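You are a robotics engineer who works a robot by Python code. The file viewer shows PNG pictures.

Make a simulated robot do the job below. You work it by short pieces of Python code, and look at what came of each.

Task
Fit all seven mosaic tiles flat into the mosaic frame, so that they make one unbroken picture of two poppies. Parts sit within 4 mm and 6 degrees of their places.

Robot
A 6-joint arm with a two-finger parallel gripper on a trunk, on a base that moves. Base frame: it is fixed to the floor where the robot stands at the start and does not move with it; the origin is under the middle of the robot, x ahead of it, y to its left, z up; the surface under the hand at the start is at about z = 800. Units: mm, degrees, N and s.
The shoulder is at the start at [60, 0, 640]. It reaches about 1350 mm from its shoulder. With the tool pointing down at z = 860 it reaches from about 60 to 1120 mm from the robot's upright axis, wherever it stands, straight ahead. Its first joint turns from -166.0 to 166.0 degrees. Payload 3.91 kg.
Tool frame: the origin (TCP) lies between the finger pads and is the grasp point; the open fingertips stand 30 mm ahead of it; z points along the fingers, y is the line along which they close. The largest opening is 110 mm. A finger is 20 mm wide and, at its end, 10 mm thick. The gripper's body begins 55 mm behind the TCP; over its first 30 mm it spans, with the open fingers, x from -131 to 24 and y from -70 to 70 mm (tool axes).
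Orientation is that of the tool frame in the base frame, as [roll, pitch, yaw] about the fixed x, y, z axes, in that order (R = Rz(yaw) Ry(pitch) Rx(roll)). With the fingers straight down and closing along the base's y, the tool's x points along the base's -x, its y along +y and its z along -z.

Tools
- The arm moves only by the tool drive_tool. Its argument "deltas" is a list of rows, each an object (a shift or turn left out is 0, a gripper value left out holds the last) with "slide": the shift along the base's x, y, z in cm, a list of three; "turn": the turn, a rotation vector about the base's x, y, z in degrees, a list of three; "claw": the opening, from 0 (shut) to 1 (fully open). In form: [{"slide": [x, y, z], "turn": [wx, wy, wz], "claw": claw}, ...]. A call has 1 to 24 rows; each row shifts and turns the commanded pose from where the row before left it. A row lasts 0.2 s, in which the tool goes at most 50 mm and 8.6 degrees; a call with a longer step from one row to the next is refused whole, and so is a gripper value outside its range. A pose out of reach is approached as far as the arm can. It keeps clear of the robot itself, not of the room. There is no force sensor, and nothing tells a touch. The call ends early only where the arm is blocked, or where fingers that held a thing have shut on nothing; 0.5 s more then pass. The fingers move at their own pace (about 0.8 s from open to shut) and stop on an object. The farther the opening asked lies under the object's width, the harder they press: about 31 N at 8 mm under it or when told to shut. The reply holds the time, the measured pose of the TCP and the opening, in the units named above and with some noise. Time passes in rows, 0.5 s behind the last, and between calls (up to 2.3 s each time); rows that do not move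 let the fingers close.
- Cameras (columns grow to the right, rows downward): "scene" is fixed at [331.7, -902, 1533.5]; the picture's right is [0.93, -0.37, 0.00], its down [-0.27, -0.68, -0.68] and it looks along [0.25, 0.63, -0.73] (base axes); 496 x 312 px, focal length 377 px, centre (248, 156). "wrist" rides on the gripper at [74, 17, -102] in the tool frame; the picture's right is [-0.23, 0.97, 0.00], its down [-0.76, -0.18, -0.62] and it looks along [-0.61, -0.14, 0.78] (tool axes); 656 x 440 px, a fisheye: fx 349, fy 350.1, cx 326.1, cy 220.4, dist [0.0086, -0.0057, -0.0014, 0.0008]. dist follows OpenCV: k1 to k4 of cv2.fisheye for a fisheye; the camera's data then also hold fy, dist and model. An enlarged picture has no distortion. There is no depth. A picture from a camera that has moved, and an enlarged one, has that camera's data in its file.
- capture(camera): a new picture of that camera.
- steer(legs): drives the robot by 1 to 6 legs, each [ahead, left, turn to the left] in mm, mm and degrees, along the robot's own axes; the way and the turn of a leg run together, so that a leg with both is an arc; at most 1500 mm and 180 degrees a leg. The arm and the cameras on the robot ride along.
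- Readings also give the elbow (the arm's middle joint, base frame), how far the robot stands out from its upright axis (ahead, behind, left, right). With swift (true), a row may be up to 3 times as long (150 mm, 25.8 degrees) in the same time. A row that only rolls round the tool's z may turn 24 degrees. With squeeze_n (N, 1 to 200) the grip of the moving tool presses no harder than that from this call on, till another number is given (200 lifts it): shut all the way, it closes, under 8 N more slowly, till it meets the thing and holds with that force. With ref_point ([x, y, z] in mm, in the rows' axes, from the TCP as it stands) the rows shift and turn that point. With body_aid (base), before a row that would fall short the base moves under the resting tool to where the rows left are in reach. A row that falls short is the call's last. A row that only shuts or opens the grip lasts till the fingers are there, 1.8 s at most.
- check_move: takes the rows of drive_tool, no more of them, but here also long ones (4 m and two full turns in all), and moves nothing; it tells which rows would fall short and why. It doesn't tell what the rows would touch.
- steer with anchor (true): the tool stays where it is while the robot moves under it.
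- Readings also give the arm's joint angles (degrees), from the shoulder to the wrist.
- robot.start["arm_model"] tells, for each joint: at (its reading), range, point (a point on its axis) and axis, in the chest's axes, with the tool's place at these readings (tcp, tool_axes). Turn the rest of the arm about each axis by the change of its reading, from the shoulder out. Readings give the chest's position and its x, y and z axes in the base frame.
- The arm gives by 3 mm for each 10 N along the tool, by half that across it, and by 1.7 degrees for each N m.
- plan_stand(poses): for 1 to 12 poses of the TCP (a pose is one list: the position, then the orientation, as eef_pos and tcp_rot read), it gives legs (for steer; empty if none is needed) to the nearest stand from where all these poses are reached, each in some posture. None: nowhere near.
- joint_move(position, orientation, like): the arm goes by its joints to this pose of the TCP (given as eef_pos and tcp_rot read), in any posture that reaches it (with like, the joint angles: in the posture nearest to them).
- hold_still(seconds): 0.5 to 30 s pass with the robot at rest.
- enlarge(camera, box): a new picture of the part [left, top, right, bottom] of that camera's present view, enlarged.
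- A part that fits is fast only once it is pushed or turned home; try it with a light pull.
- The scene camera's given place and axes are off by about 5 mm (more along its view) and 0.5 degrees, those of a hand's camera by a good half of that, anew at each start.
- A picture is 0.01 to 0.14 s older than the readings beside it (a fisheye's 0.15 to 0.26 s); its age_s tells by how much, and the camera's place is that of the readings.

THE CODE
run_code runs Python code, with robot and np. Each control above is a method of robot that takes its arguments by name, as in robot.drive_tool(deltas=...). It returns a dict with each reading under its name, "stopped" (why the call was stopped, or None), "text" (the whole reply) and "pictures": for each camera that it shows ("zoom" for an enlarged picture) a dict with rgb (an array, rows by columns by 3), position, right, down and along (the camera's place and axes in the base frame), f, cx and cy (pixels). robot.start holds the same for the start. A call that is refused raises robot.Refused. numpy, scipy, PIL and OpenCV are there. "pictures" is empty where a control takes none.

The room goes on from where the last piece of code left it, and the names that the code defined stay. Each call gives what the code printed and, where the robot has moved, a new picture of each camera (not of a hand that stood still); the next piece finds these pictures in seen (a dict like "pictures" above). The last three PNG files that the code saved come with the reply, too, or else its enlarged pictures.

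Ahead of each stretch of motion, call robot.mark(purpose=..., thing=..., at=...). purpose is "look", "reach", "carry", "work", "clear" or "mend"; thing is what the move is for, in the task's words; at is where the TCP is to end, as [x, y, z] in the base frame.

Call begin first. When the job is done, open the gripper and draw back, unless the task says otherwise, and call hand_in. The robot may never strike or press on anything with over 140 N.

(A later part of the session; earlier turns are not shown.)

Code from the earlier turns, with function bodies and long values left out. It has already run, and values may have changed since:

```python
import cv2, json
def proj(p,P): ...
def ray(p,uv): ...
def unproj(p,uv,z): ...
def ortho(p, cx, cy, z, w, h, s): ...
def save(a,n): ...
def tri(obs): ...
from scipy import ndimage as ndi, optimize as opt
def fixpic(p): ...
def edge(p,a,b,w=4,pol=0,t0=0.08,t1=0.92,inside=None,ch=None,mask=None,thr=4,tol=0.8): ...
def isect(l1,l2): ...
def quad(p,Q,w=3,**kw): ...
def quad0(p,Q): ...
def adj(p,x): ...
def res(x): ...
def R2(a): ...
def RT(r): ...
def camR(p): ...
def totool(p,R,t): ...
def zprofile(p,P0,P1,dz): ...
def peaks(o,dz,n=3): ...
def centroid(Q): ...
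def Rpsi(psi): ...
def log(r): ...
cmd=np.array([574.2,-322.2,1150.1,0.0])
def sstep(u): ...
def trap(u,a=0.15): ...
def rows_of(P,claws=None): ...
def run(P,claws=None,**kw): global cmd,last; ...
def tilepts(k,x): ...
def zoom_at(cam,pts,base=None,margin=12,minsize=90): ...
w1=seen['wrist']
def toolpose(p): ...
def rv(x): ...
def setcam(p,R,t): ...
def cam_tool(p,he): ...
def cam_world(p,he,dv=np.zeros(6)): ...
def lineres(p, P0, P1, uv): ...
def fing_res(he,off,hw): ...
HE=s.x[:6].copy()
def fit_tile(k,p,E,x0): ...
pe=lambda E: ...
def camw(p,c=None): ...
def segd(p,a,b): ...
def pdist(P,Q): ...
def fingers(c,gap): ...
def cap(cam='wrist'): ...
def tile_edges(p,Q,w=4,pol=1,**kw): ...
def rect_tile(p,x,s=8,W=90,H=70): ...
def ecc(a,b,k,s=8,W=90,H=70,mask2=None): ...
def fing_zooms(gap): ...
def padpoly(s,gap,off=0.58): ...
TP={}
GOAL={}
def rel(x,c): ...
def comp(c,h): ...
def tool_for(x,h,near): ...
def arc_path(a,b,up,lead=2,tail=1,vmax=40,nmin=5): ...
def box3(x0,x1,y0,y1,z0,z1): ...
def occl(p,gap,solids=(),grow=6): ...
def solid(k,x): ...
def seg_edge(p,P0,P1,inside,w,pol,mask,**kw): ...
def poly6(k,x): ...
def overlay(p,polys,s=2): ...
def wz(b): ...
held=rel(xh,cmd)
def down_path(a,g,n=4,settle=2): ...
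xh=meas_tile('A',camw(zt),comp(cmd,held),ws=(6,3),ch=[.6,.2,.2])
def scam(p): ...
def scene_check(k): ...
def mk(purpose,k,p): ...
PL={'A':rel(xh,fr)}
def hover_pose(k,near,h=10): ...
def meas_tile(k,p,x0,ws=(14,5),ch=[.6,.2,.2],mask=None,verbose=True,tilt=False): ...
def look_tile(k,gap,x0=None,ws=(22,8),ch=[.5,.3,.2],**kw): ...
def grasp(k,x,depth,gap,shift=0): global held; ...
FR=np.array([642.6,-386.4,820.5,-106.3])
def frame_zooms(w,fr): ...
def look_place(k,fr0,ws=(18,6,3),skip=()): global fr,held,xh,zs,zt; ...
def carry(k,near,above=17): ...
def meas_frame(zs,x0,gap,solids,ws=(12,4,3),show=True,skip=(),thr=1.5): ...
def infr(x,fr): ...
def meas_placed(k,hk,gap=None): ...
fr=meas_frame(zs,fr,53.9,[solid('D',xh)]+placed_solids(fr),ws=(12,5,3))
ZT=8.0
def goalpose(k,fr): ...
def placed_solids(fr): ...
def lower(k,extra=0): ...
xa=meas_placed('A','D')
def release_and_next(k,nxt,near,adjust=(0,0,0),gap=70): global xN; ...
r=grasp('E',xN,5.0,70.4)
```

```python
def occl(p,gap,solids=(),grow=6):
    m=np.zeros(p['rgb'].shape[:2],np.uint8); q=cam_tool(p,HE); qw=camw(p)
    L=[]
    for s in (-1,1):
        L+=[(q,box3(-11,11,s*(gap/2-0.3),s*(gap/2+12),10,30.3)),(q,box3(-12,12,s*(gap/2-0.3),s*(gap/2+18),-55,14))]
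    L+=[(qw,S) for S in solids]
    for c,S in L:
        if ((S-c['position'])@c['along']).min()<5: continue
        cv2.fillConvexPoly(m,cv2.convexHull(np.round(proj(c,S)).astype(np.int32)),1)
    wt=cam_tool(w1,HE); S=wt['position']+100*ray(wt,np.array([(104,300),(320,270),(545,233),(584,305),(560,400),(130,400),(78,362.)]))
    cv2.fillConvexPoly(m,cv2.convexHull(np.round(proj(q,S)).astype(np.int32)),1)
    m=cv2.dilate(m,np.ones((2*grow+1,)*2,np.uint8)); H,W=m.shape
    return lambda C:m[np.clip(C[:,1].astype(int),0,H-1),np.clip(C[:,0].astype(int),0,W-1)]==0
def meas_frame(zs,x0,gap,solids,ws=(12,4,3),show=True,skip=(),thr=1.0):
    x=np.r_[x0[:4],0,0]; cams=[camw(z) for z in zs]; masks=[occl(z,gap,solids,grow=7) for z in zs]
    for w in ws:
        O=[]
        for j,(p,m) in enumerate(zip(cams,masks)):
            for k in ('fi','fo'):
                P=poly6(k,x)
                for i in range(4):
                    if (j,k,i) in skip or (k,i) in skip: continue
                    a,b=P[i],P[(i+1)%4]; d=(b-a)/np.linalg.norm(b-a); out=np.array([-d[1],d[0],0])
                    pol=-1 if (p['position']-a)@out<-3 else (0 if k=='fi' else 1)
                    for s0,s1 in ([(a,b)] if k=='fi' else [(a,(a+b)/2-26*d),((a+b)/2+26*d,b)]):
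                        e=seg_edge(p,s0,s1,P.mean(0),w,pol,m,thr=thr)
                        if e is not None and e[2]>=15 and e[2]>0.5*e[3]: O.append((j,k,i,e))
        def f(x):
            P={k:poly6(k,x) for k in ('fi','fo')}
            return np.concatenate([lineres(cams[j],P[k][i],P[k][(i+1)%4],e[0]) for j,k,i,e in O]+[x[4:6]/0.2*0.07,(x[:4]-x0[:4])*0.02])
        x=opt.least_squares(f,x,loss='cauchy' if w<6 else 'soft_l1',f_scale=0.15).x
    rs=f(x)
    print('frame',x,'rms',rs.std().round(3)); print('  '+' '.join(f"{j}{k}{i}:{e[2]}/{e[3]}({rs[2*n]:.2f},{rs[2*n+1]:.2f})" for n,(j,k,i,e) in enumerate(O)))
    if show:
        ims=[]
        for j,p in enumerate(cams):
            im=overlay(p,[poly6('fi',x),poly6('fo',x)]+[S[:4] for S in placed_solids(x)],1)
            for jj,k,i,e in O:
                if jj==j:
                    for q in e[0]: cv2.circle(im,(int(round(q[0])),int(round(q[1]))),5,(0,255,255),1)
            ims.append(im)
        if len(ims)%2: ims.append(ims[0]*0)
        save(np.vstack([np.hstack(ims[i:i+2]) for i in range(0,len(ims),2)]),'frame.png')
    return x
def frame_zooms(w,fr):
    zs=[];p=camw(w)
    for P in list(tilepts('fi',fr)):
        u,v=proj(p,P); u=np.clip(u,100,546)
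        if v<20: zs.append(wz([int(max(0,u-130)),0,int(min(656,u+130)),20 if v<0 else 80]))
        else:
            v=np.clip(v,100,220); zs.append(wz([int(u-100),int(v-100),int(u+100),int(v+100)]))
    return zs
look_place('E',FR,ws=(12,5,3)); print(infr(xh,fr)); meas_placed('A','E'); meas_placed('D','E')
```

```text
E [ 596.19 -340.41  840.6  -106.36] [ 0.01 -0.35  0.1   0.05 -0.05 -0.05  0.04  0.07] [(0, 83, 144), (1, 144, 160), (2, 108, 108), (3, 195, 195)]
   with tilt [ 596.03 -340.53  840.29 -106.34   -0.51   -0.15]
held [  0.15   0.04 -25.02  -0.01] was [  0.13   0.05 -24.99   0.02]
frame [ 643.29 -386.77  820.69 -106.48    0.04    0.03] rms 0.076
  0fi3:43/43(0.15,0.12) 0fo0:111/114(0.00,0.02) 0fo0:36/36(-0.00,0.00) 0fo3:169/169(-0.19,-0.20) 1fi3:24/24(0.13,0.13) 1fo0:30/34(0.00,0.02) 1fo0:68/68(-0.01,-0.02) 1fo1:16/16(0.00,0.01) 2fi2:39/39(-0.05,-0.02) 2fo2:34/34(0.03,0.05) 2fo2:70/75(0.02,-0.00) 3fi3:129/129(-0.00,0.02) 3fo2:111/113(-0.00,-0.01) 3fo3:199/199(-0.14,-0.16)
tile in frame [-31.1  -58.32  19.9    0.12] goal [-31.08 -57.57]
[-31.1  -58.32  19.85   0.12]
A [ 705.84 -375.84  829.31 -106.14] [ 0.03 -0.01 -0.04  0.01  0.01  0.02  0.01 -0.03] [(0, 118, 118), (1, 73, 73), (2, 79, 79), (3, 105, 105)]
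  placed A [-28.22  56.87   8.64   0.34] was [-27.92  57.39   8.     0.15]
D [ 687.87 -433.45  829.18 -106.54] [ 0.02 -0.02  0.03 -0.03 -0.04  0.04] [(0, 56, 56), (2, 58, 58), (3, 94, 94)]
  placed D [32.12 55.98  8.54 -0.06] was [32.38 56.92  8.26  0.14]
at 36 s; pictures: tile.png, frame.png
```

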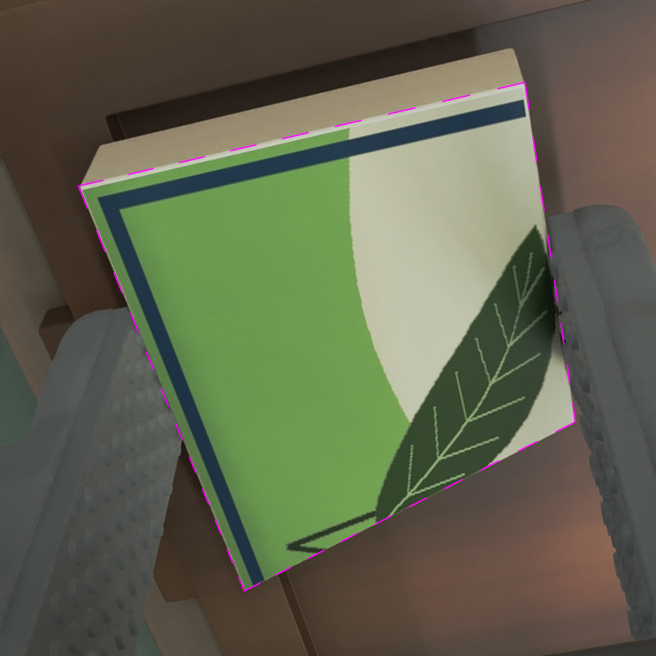

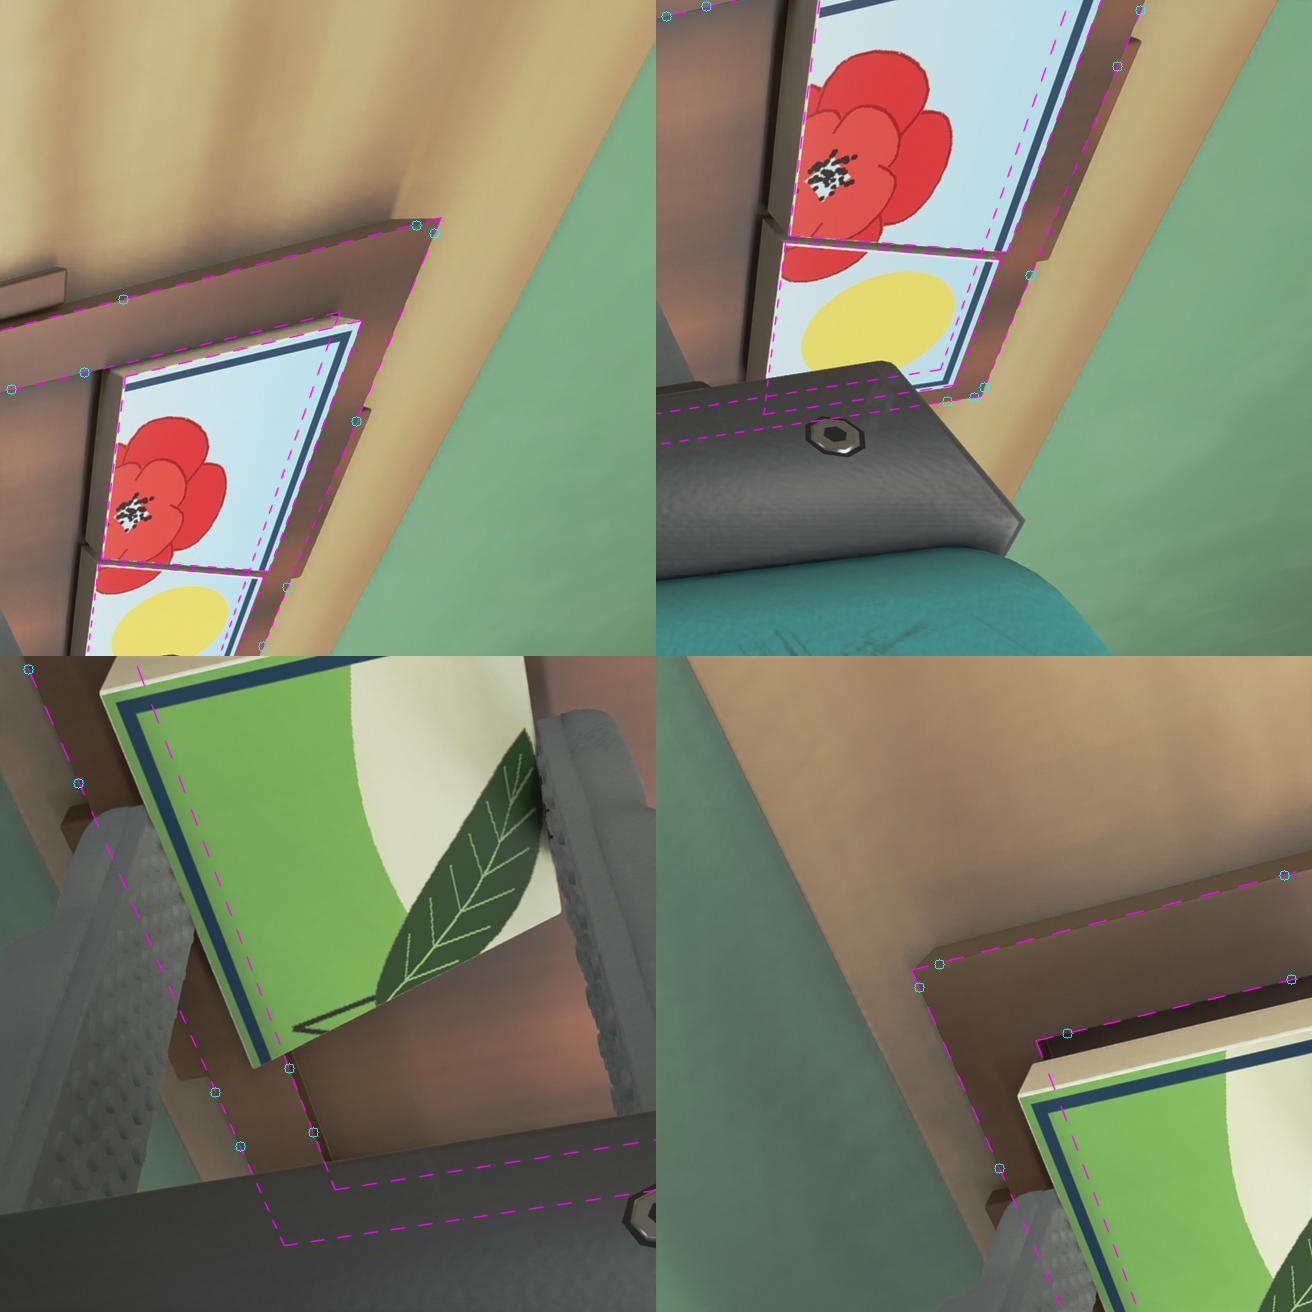

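```python
GOAL['E'][1]=GOAL['C'][1]=-57.45
lower('E')
```

```text
delta [  0.83  -0.27 -11.85  -0.12]
stopped None t 37.2 [594.7, -340.0, 854.2] [179.9, -0.2, 73.7] 52.1 [32.5, 5.7, 0.0, 106.4, 0.1, 67.6, 73.7] cmd [ 597.02 -340.52  853.76 -106.47]
E [ 597.   -340.63  828.79 -106.43] [-0.03 -0.07  0.09  0.02 -0.03 -0.05  0.03  0.05] [(0, 79, 145), (1, 148, 161), (2, 108, 108), (3, 197, 197)]
   with tilt [ 596.95 -340.66  828.7  -106.38   -0.32   -0.19]
held [  0.11   0.01 -24.97   0.04] was [  0.15   0.04 -25.02  -0.01]
frame [ 642.62 -387.15  820.15 -106.54    0.07   -0.08] rms 0.07
  0fi3:54/54(0.15,0.09) 0fo0:119/122(0.01,0.02) 0fo0:25/25(0.01,0.00) 0fo3:184/184(-0.17,-0.19) 1fi3:71/71(0.14,0.09) 1fo0:42/46(0.01,0.01) 1fo0:70/70(-0.01,-0.01) 1fo1:15/15(-0.01,0.00) 2fi2:35/35(0.03,0.01) 2fo2:64/64(0.00,-0.01) 3fo2:112/112(0.01,-0.01) 3fo3:207/207(-0.07,-0.11)
tile in frame [-31.61 -56.98   8.64   0.11] goal [-31.08 -57.45]
in frame [-31.61 -56.98   8.65   0.11]
at 37 s; pictures: scene, wrist, tile.png, frame.png
```

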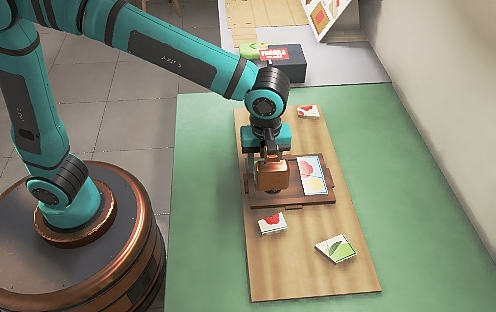

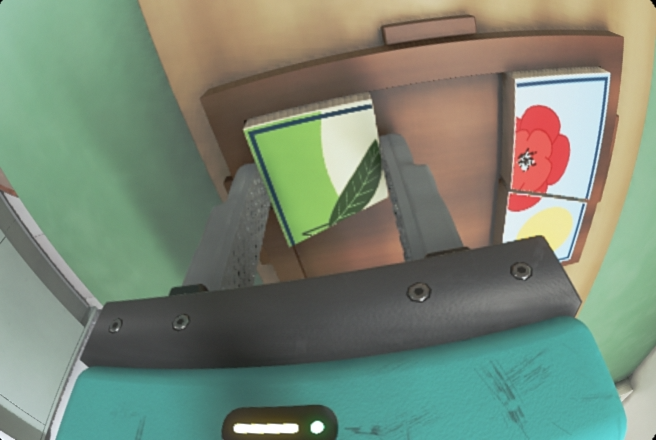

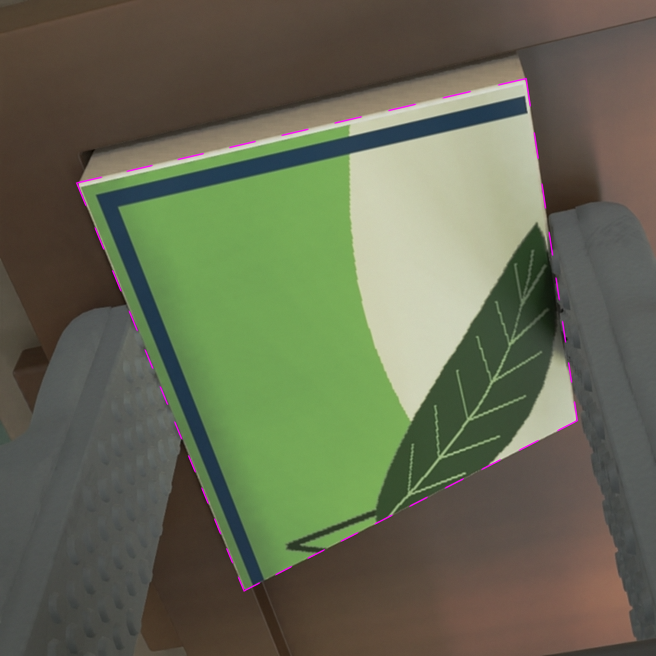

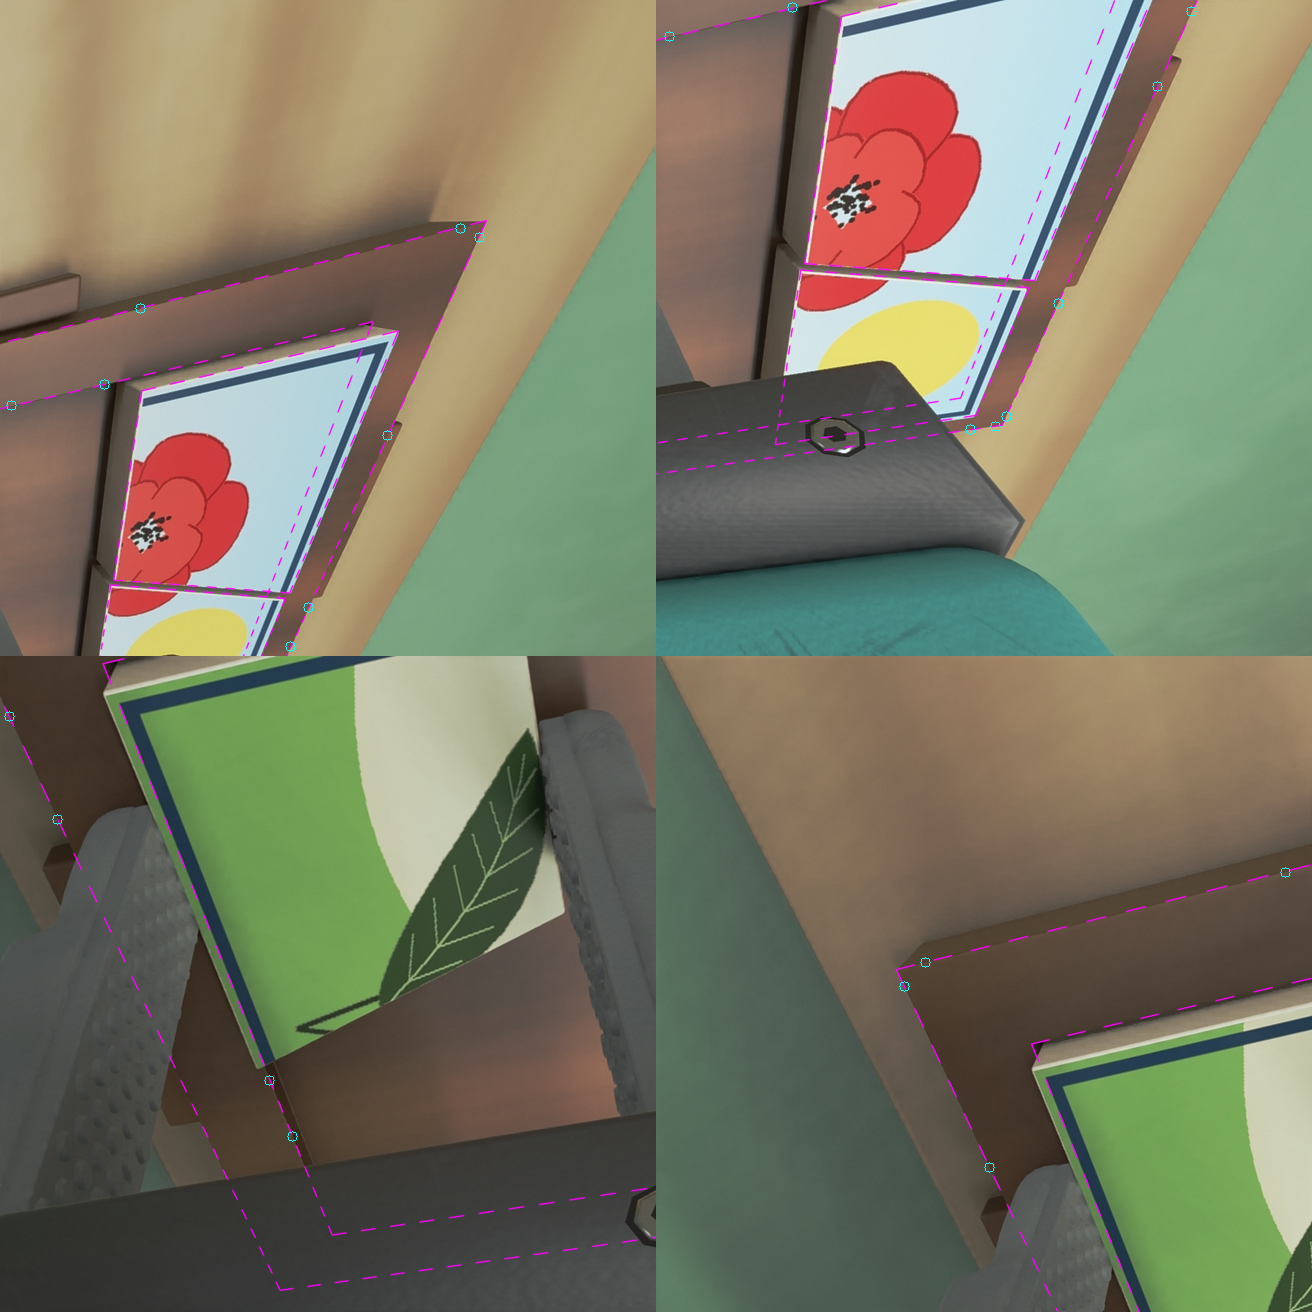

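```python
release_and_next('E','C',0)
```

```text
C scene [(0, 76, 76, array([0.05, 0.07])), (1, 62, 62, array([-0.09,  0.06])), (2, 57, 57, array([0.06, 0.07])), (3, 70, 70, array([0.1 , 0.08]))]
stopped None t 37.8 [593.7, -340.0, 853.1] [-179.9, -0.2, 73.2] 70.3 [32.5, 5.8, 0.0, 106.4, 0.2, 67.6, 74.2] cmd [ 597.02 -340.52  853.76 -106.47]
stopped None t 41.5 [653.6, -596.5, 859.8] [179.9, 0.0, -177.7] 70.3 [45.2, 25.2, 0.0, 78.7, 0.1, 75.9, -47.6] cmd [ 655.4  -597.52  861.      2.3 ]
C [ 656.22 -597.59  821.57    2.3 ] [ 0.02  0.02 -0.07  0.03  0.03  0.02 -0.   -0.03] [(0, 180, 203), (1, 108, 135), (2, 126, 126), (3, 182, 182)]
   with tilt [ 656.22 -597.58  821.59    2.28   -0.24    0.07]
expected [ 655.4  -597.52  821.      2.3 ]
at 42 s; pictures: scene, wrist, tile.png
```

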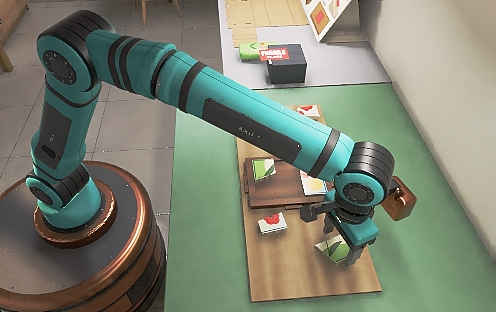

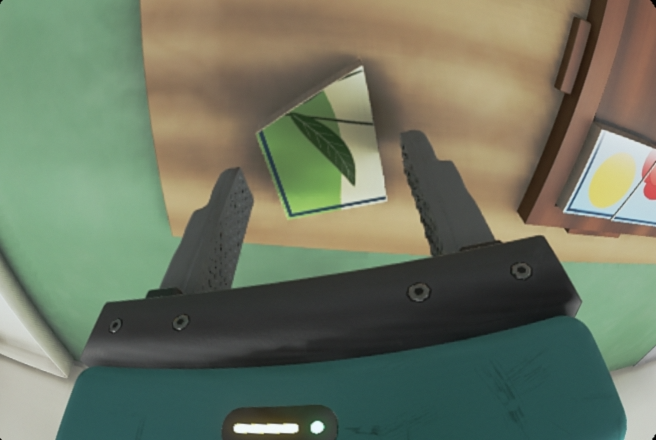

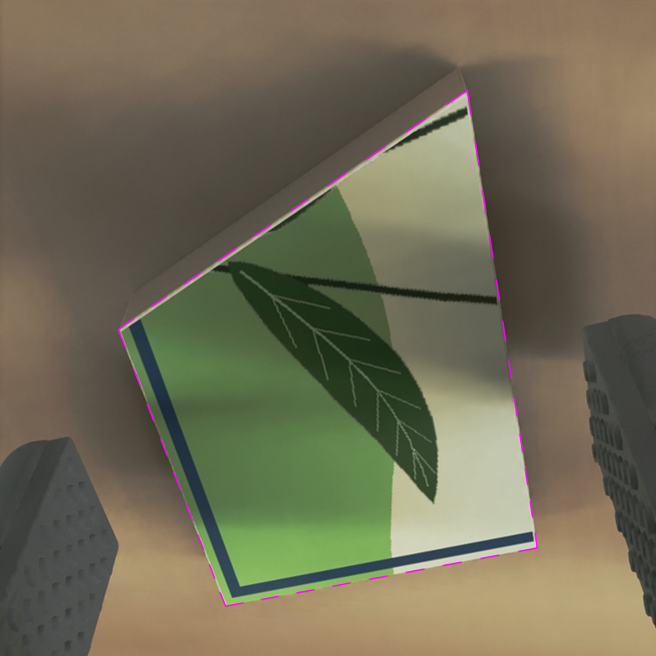

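```python
FR=np.array([642.5,-386.7,820.5,-106.45]); GOAL['C']=np.array([28.6,-57.3])
r=grasp('C',xN,5.0,70.4)
assert 50<r['finger_gap']<55 and -26.8<held[2]<-23.3
carry('C',-106,above=17); xe=meas_placed('E','C')
```

```text
stopped None t 43.7 [654.3, -598.1, 845.5] [179.8, 0.1, -177.9] 52.6 [45.3, 25.5, 0.0, 79.7, 0.2, 74.5, -47.5] cmd [ 656.22 -597.59  846.57    2.3 ]
C [ 656.86 -597.55  821.51    2.32] [-0.    0.05 -0.   -0.07  0.    0.07 -0.01 -0.04] [(0, 145, 205), (1, 83, 139), (2, 50, 52), (3, 188, 188)]
held [  0.63   0.02 -25.06   0.02]
stopped None t 47.7 [576.3, -396.6, 869.7] [179.9, 0.2, 73.5] 52.2 [37.5, 6.9, 0.0, 103.2, -0.2, 69.6, 69.0] cmd [ 579.61 -397.29  870.56 -106.47]
C [ 579.44 -397.94  845.64 -106.44] [-0.02  0.02  0.04 -0.03 -0.02  0.01  0.02 -0.02] [(0, 143, 203), (1, 139, 139), (2, 51, 51), (3, 189, 189)]
   with tilt [ 579.43 -397.91  845.72 -106.41    0.01   -0.22]
held [  0.67   0.02 -24.92   0.03] was [  0.63   0.02 -25.06   0.02]
frame [ 643.6  -387.15  821.4  -106.37    0.     -0.09] rms 0.115
  0fi3:48/48(-0.00,-0.01) 0fo0:147/149(-0.00,0.02) 0fo0:25/25(0.02,0.01) 0fo3:175/175(0.07,-0.03) 1fi1:34/34(-0.04,-0.02) 1fo0:91/91(-0.02,-0.02) 1fo1:128/128(-0.01,0.05) 3fo2:99/153(0.56,-0.03) 3fo3:202/202(-0.02,-0.01)
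tile in frame [ 28.44 -58.53  24.24  -0.07] goal [ 28.6 -57.3]
E [ 597.81 -341.03  829.81 -106.26] [ 0.05 -0.05 -0.02  0.02 -0.01  0.01] [(1, 81, 81), (2, 157, 157), (3, 127, 127)]
  placed E [-31.34 -56.94   8.48   0.11] was [-31.61 -56.98   8.65   0.11]
at 48 s; pictures: scene, wrist, tile.png, frame.png
```

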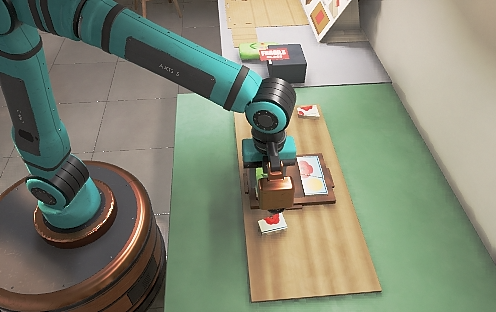

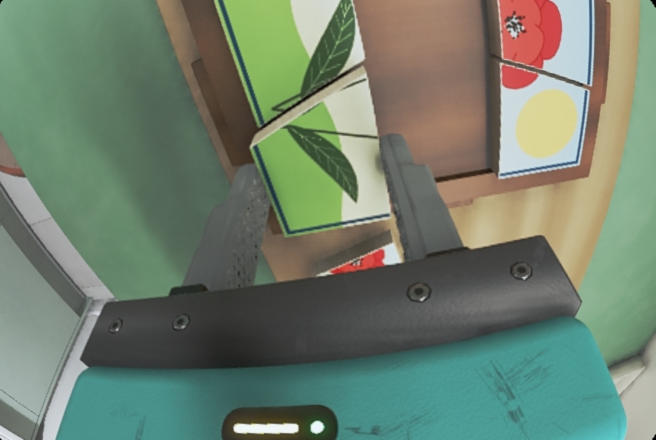

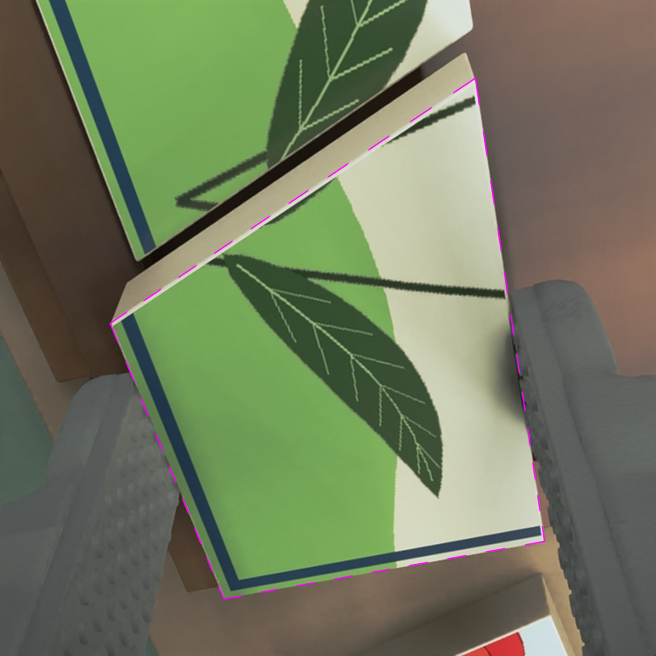

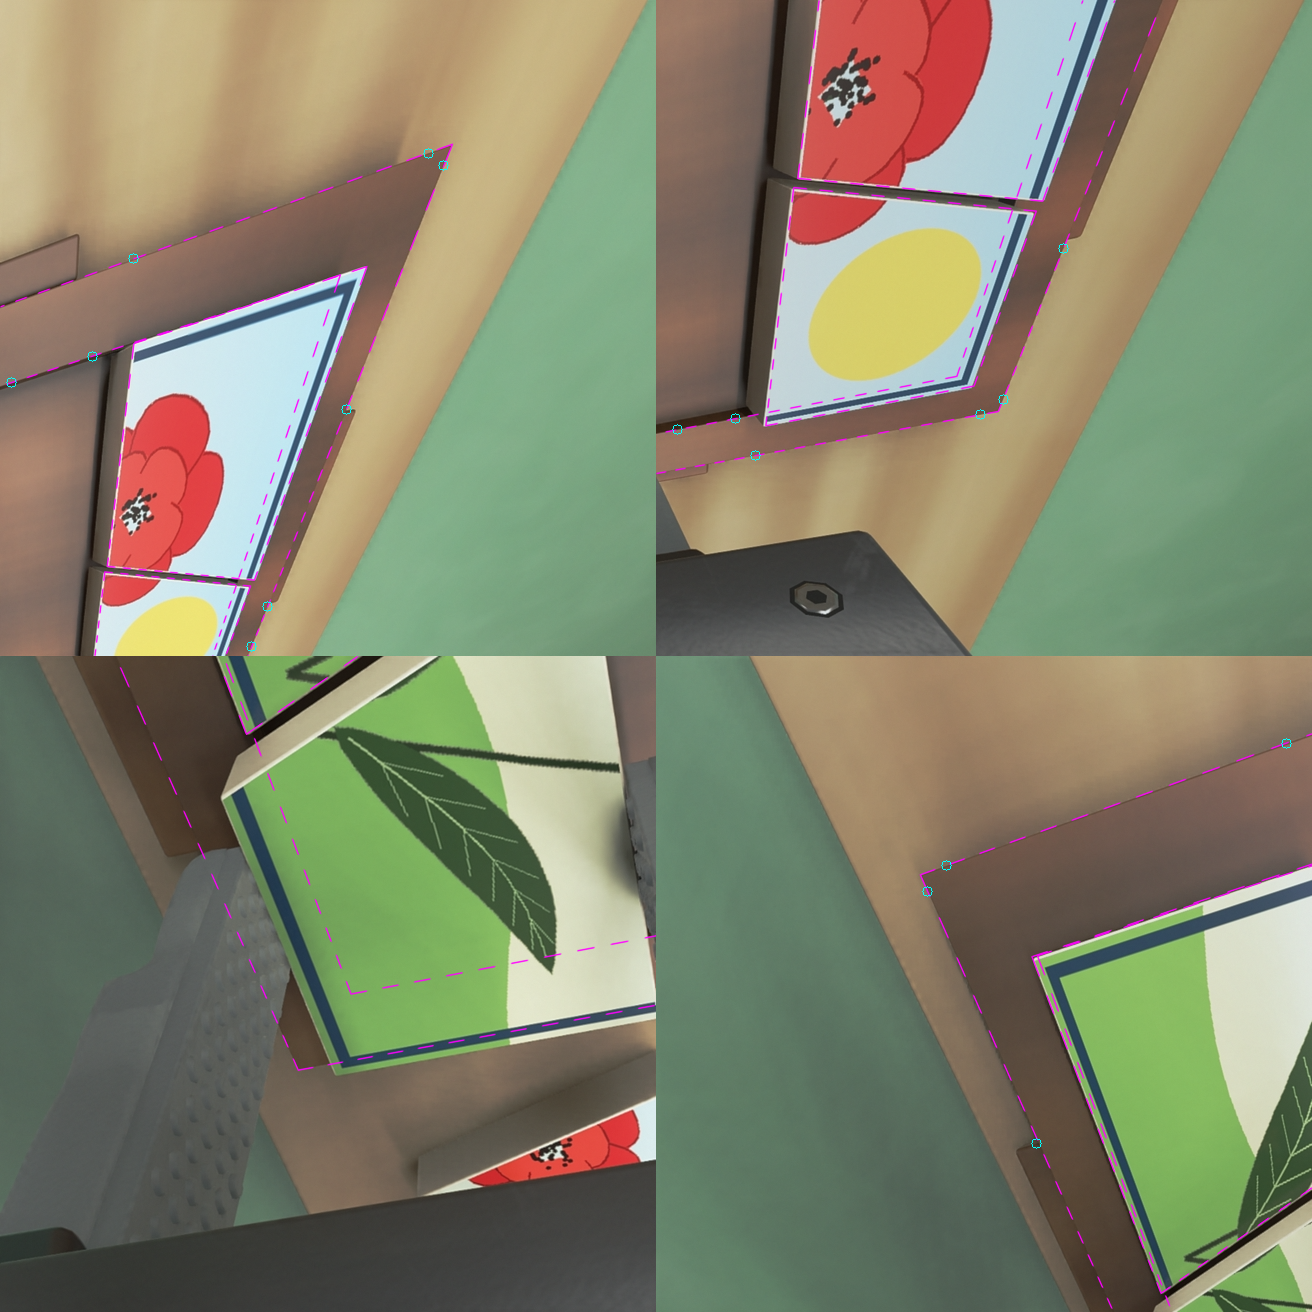

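```python
PL['E']=np.array([-31.45,-56.95,8.3,0.1])
GOAL['C']=np.array([28.85,-57.4])
print(pdist(tilepts('E',xe)[:,:2],tilepts('C',goalpose('C',fr))[:,:2]))
lower('C',extra=0.1)
```

```text
1.396170863671899
delta [  0.96  -0.71 -16.24   0.08]
stopped None t 48.9 [578.7, -398.4, 854.5] [179.9, 0.2, 73.5] 52.2 [37.5, 7.5, 0.0, 104.2, -0.2, 67.9, 69.0] cmd [ 580.57 -398.    854.32 -106.39]
C [ 580.4  -398.61  829.4  -106.33] [-0.02  0.01  0.04 -0.03 -0.02  0.01  0.01 -0.  ] [(0, 145, 204), (1, 139, 139), (2, 51, 51), (3, 189, 189)]
   with tilt [ 580.4  -398.58  829.47 -106.31   -0.     -0.2 ]
held [  0.63   0.01 -24.92   0.05] was [  0.67   0.02 -24.92   0.03]
frame [ 642.96 -385.99  820.47 -106.32    0.03   -0.09] rms 0.023
  0fi3:73/73(0.01,0.01) 0fo0:180/181(-0.00,0.01) 0fo0:20/20(0.02,0.01) 0fo3:208/208(0.03,-0.03) 1fi1:39/39(-0.03,-0.01) 1fo0:102/102(-0.02,-0.02) 1fo1:143/143(-0.03,0.04) 2fo1:182/182(0.05,-0.04) 3fo2:152/165(0.02,-0.01) 3fo3:208/208(-0.02,-0.01)
tile in frame [ 29.69 -56.49   8.93  -0.01] goal [ 28.85 -57.4 ]
in frame [ 29.69 -56.49   9.04  -0.01]
at 49 s; pictures: scene, wrist, tile.png, frame.png
```

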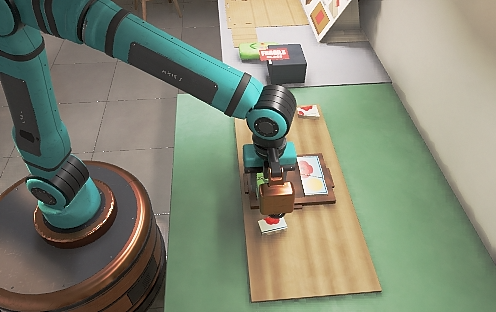

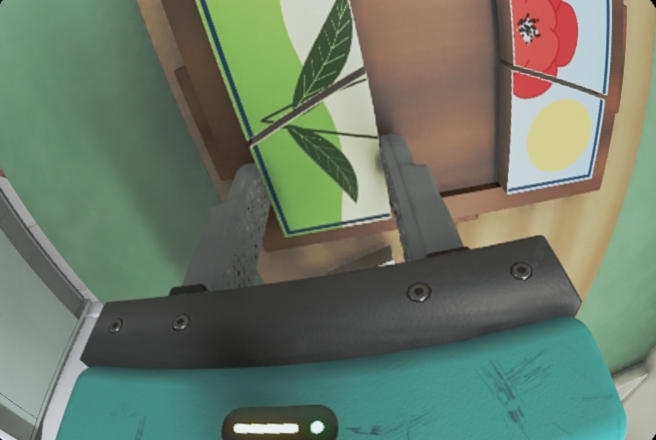

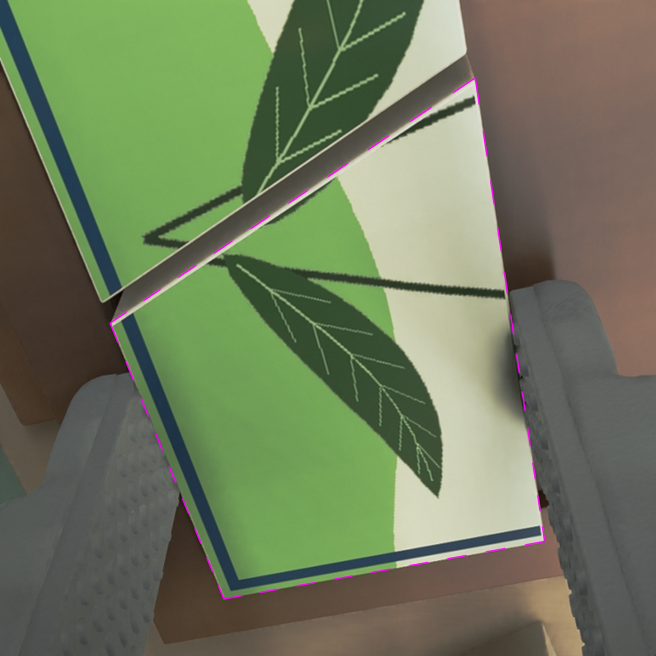

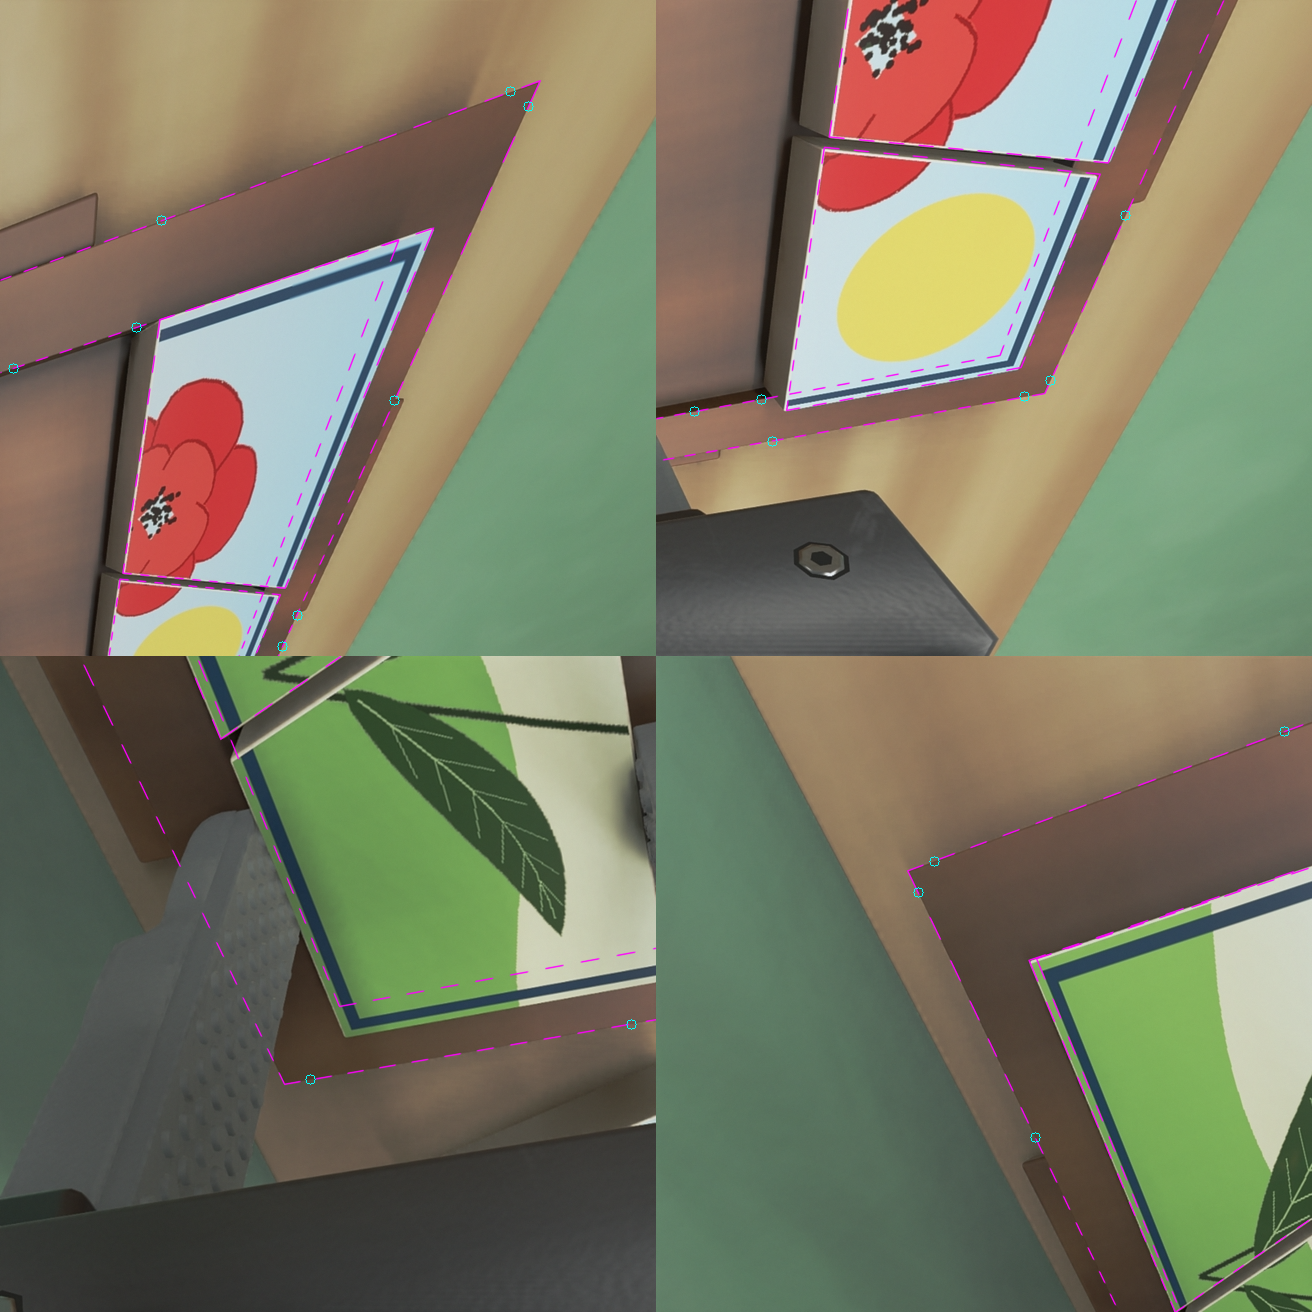

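```python
release_and_next('C','B',-96,adjust=(-0.6,-0.9,-0.6),gap=73)
```

```text
B scene [(0, 32, 43, array([0.1 , 0.07])), (1, 68, 68, array([0.12, 0.1 ])), (2, 35, 35, array([0.09, 0.01])), (3, 37, 66, array([0.05, 0.23]))]
stopped None t 49.8 [578.5, -397.0, 853.9] [-180.0, 0.2, 73.5] 73.5 [37.5, 7.5, 0.0, 104.3, -0.1, 67.9, 69.0] cmd [ 579.88 -397.17  853.72 -106.39]
stopped None t 51.7 [550.1, -491.2, 861.4] [-179.6, 0.1, 83.6] 73.5 [45.0, 11.1, 0.0, 98.8, -0.3, 69.9, 51.6] cmd [ 552.25 -490.61  861.    -96.5 ]
B [ 553.14 -490.44  819.95  -96.53] [-0.   -0.   -0.    0.01 -0.03  0.02  0.02 -0.01] [(0, 126, 126), (1, 178, 178), (2, 88, 88), (3, 206, 206)]
   with tilt [ 553.14 -490.42  819.99  -96.5     0.04   -0.08]
expected [ 552.25 -490.61  821.    -96.5 ]
at 52 s; pictures: scene, wrist, tile.png
```

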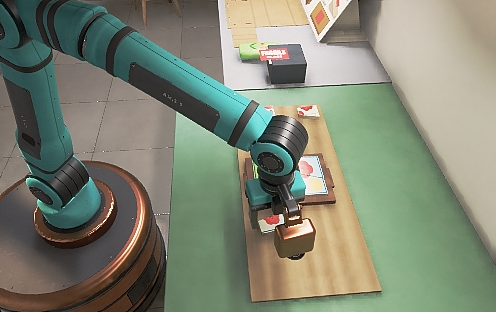

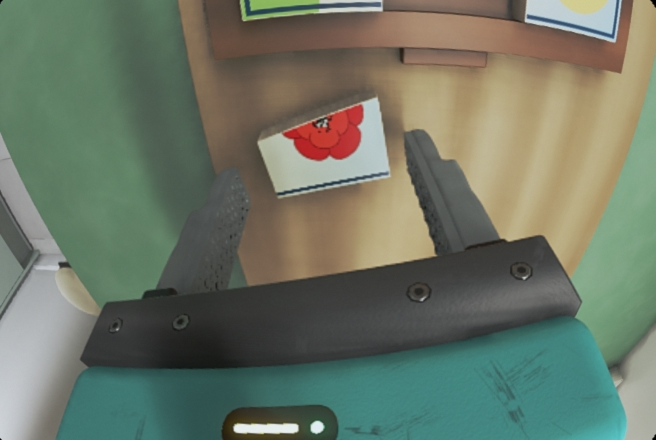

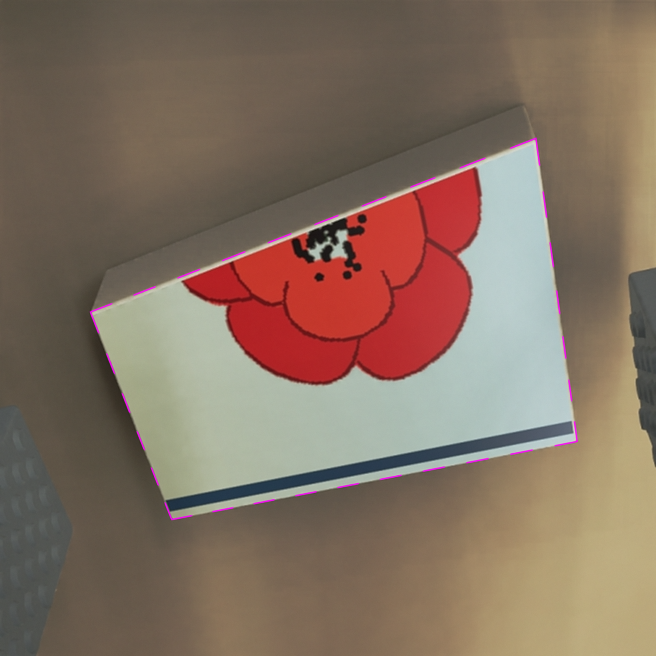

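```python
r=grasp('B',xN,3.3,73.5)
```

```text
stopped None t 54.1 [550.6, -489.2, 846.3] [180.0, 0.3, 83.5] 57.4 [44.9, 11.4, 0.0, 100.2, -0.2, 68.1, 51.6] cmd [ 553.14 -490.44  846.65  -96.53]
B [ 552.84 -491.87  820.96  -96.74] [ 0.08 -0.23  0.04  0.08 -0.04 -0.03  0.03  0.07] [(0, 64, 125), (1, 182, 182), (2, 17, 17), (3, 212, 212)]
held [  1.45  -0.13 -25.69  -0.21]
at 54 s; pictures: scene, wrist, tile.png
```

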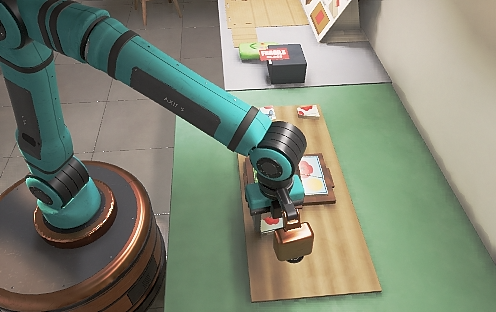

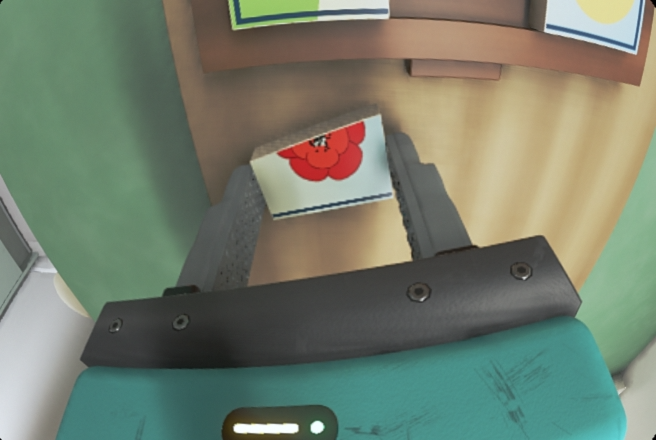

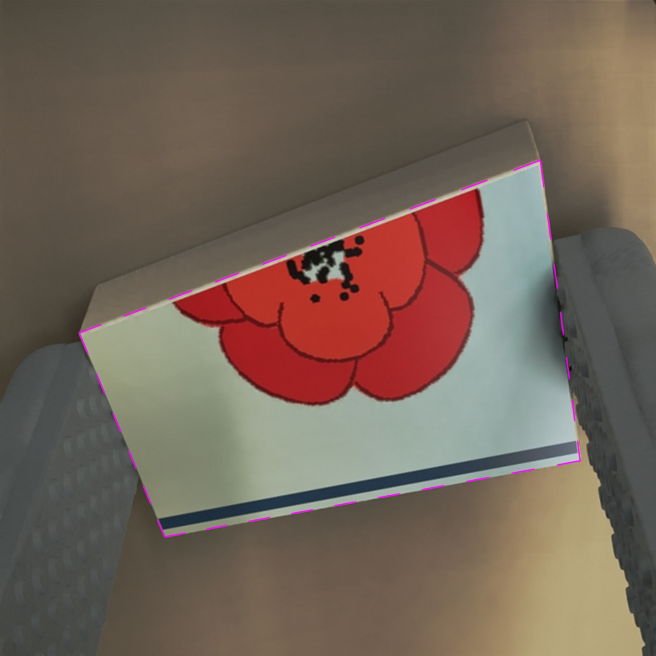

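```python
carry('B',-106,above=17); xc=meas_placed('C','B'); xd=meas_placed('D','B')
```

```text
stopped None t 55.9 [628.6, -424.0, 870.3] [-179.8, 0.1, 73.9] 57.4 [36.7, 12.3, 0.0, 96.2, -0.2, 71.4, 69.4] cmd [ 630.96 -424.54  871.19 -106.24]
B [ 630.11 -425.83  845.18 -106.19] [-0.03 -0.03  0.08  0.06 -0.04 -0.05  0.1   0.03] [(0, 60, 126), (1, 183, 183), (2, 17, 17), (3, 213, 213)]
   with tilt [ 630.05 -426.01  844.8  -106.3    -0.71    0.26]
held [  1.48  -0.46 -26.01   0.06] was [  1.45  -0.13 -25.69  -0.21]
frame [ 642.89 -386.66  821.44 -106.63    0.06   -0.06] rms 0.018
  0fo0:130/135(-0.01,0.04) 0fo0:54/54(0.02,-0.01) 1fo0:108/109(-0.01,-0.01) 1fo1:66/66(-0.03,0.04) 2fo2:109/110(-0.01,0.01) 3fi3:25/25(0.02,0.00) 3fo2:90/96(0.01,-0.01) 3fo3:108/108(-0.02,0.00)
tile in frame [41.19 -1.04 23.74  0.44] goal [41.01 -0.47]
C [ 579.8  -398.47  829.57 -106.63] [ 0.02 -0.02 -0.02  0.02  0.01 -0.01] [(0, 84, 85), (2, 113, 113), (3, 89, 89)]
  placed C [ 29.37 -57.07   8.2   -0.  ] was [ 29.09 -57.39   9.04  -0.01]
D [ 687.56 -433.83  829.8  -106.66] [ 0.03 -0.03  0.02 -0.02 -0.03  0.03] [(0, 93, 93), (1, 45, 45), (3, 129, 129)]
  placed D [32.41 56.3   8.37 -0.03] was [32.38 56.92  8.26  0.14]
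at 56 s; pictures: scene, wrist, tile.png, frame.png
```

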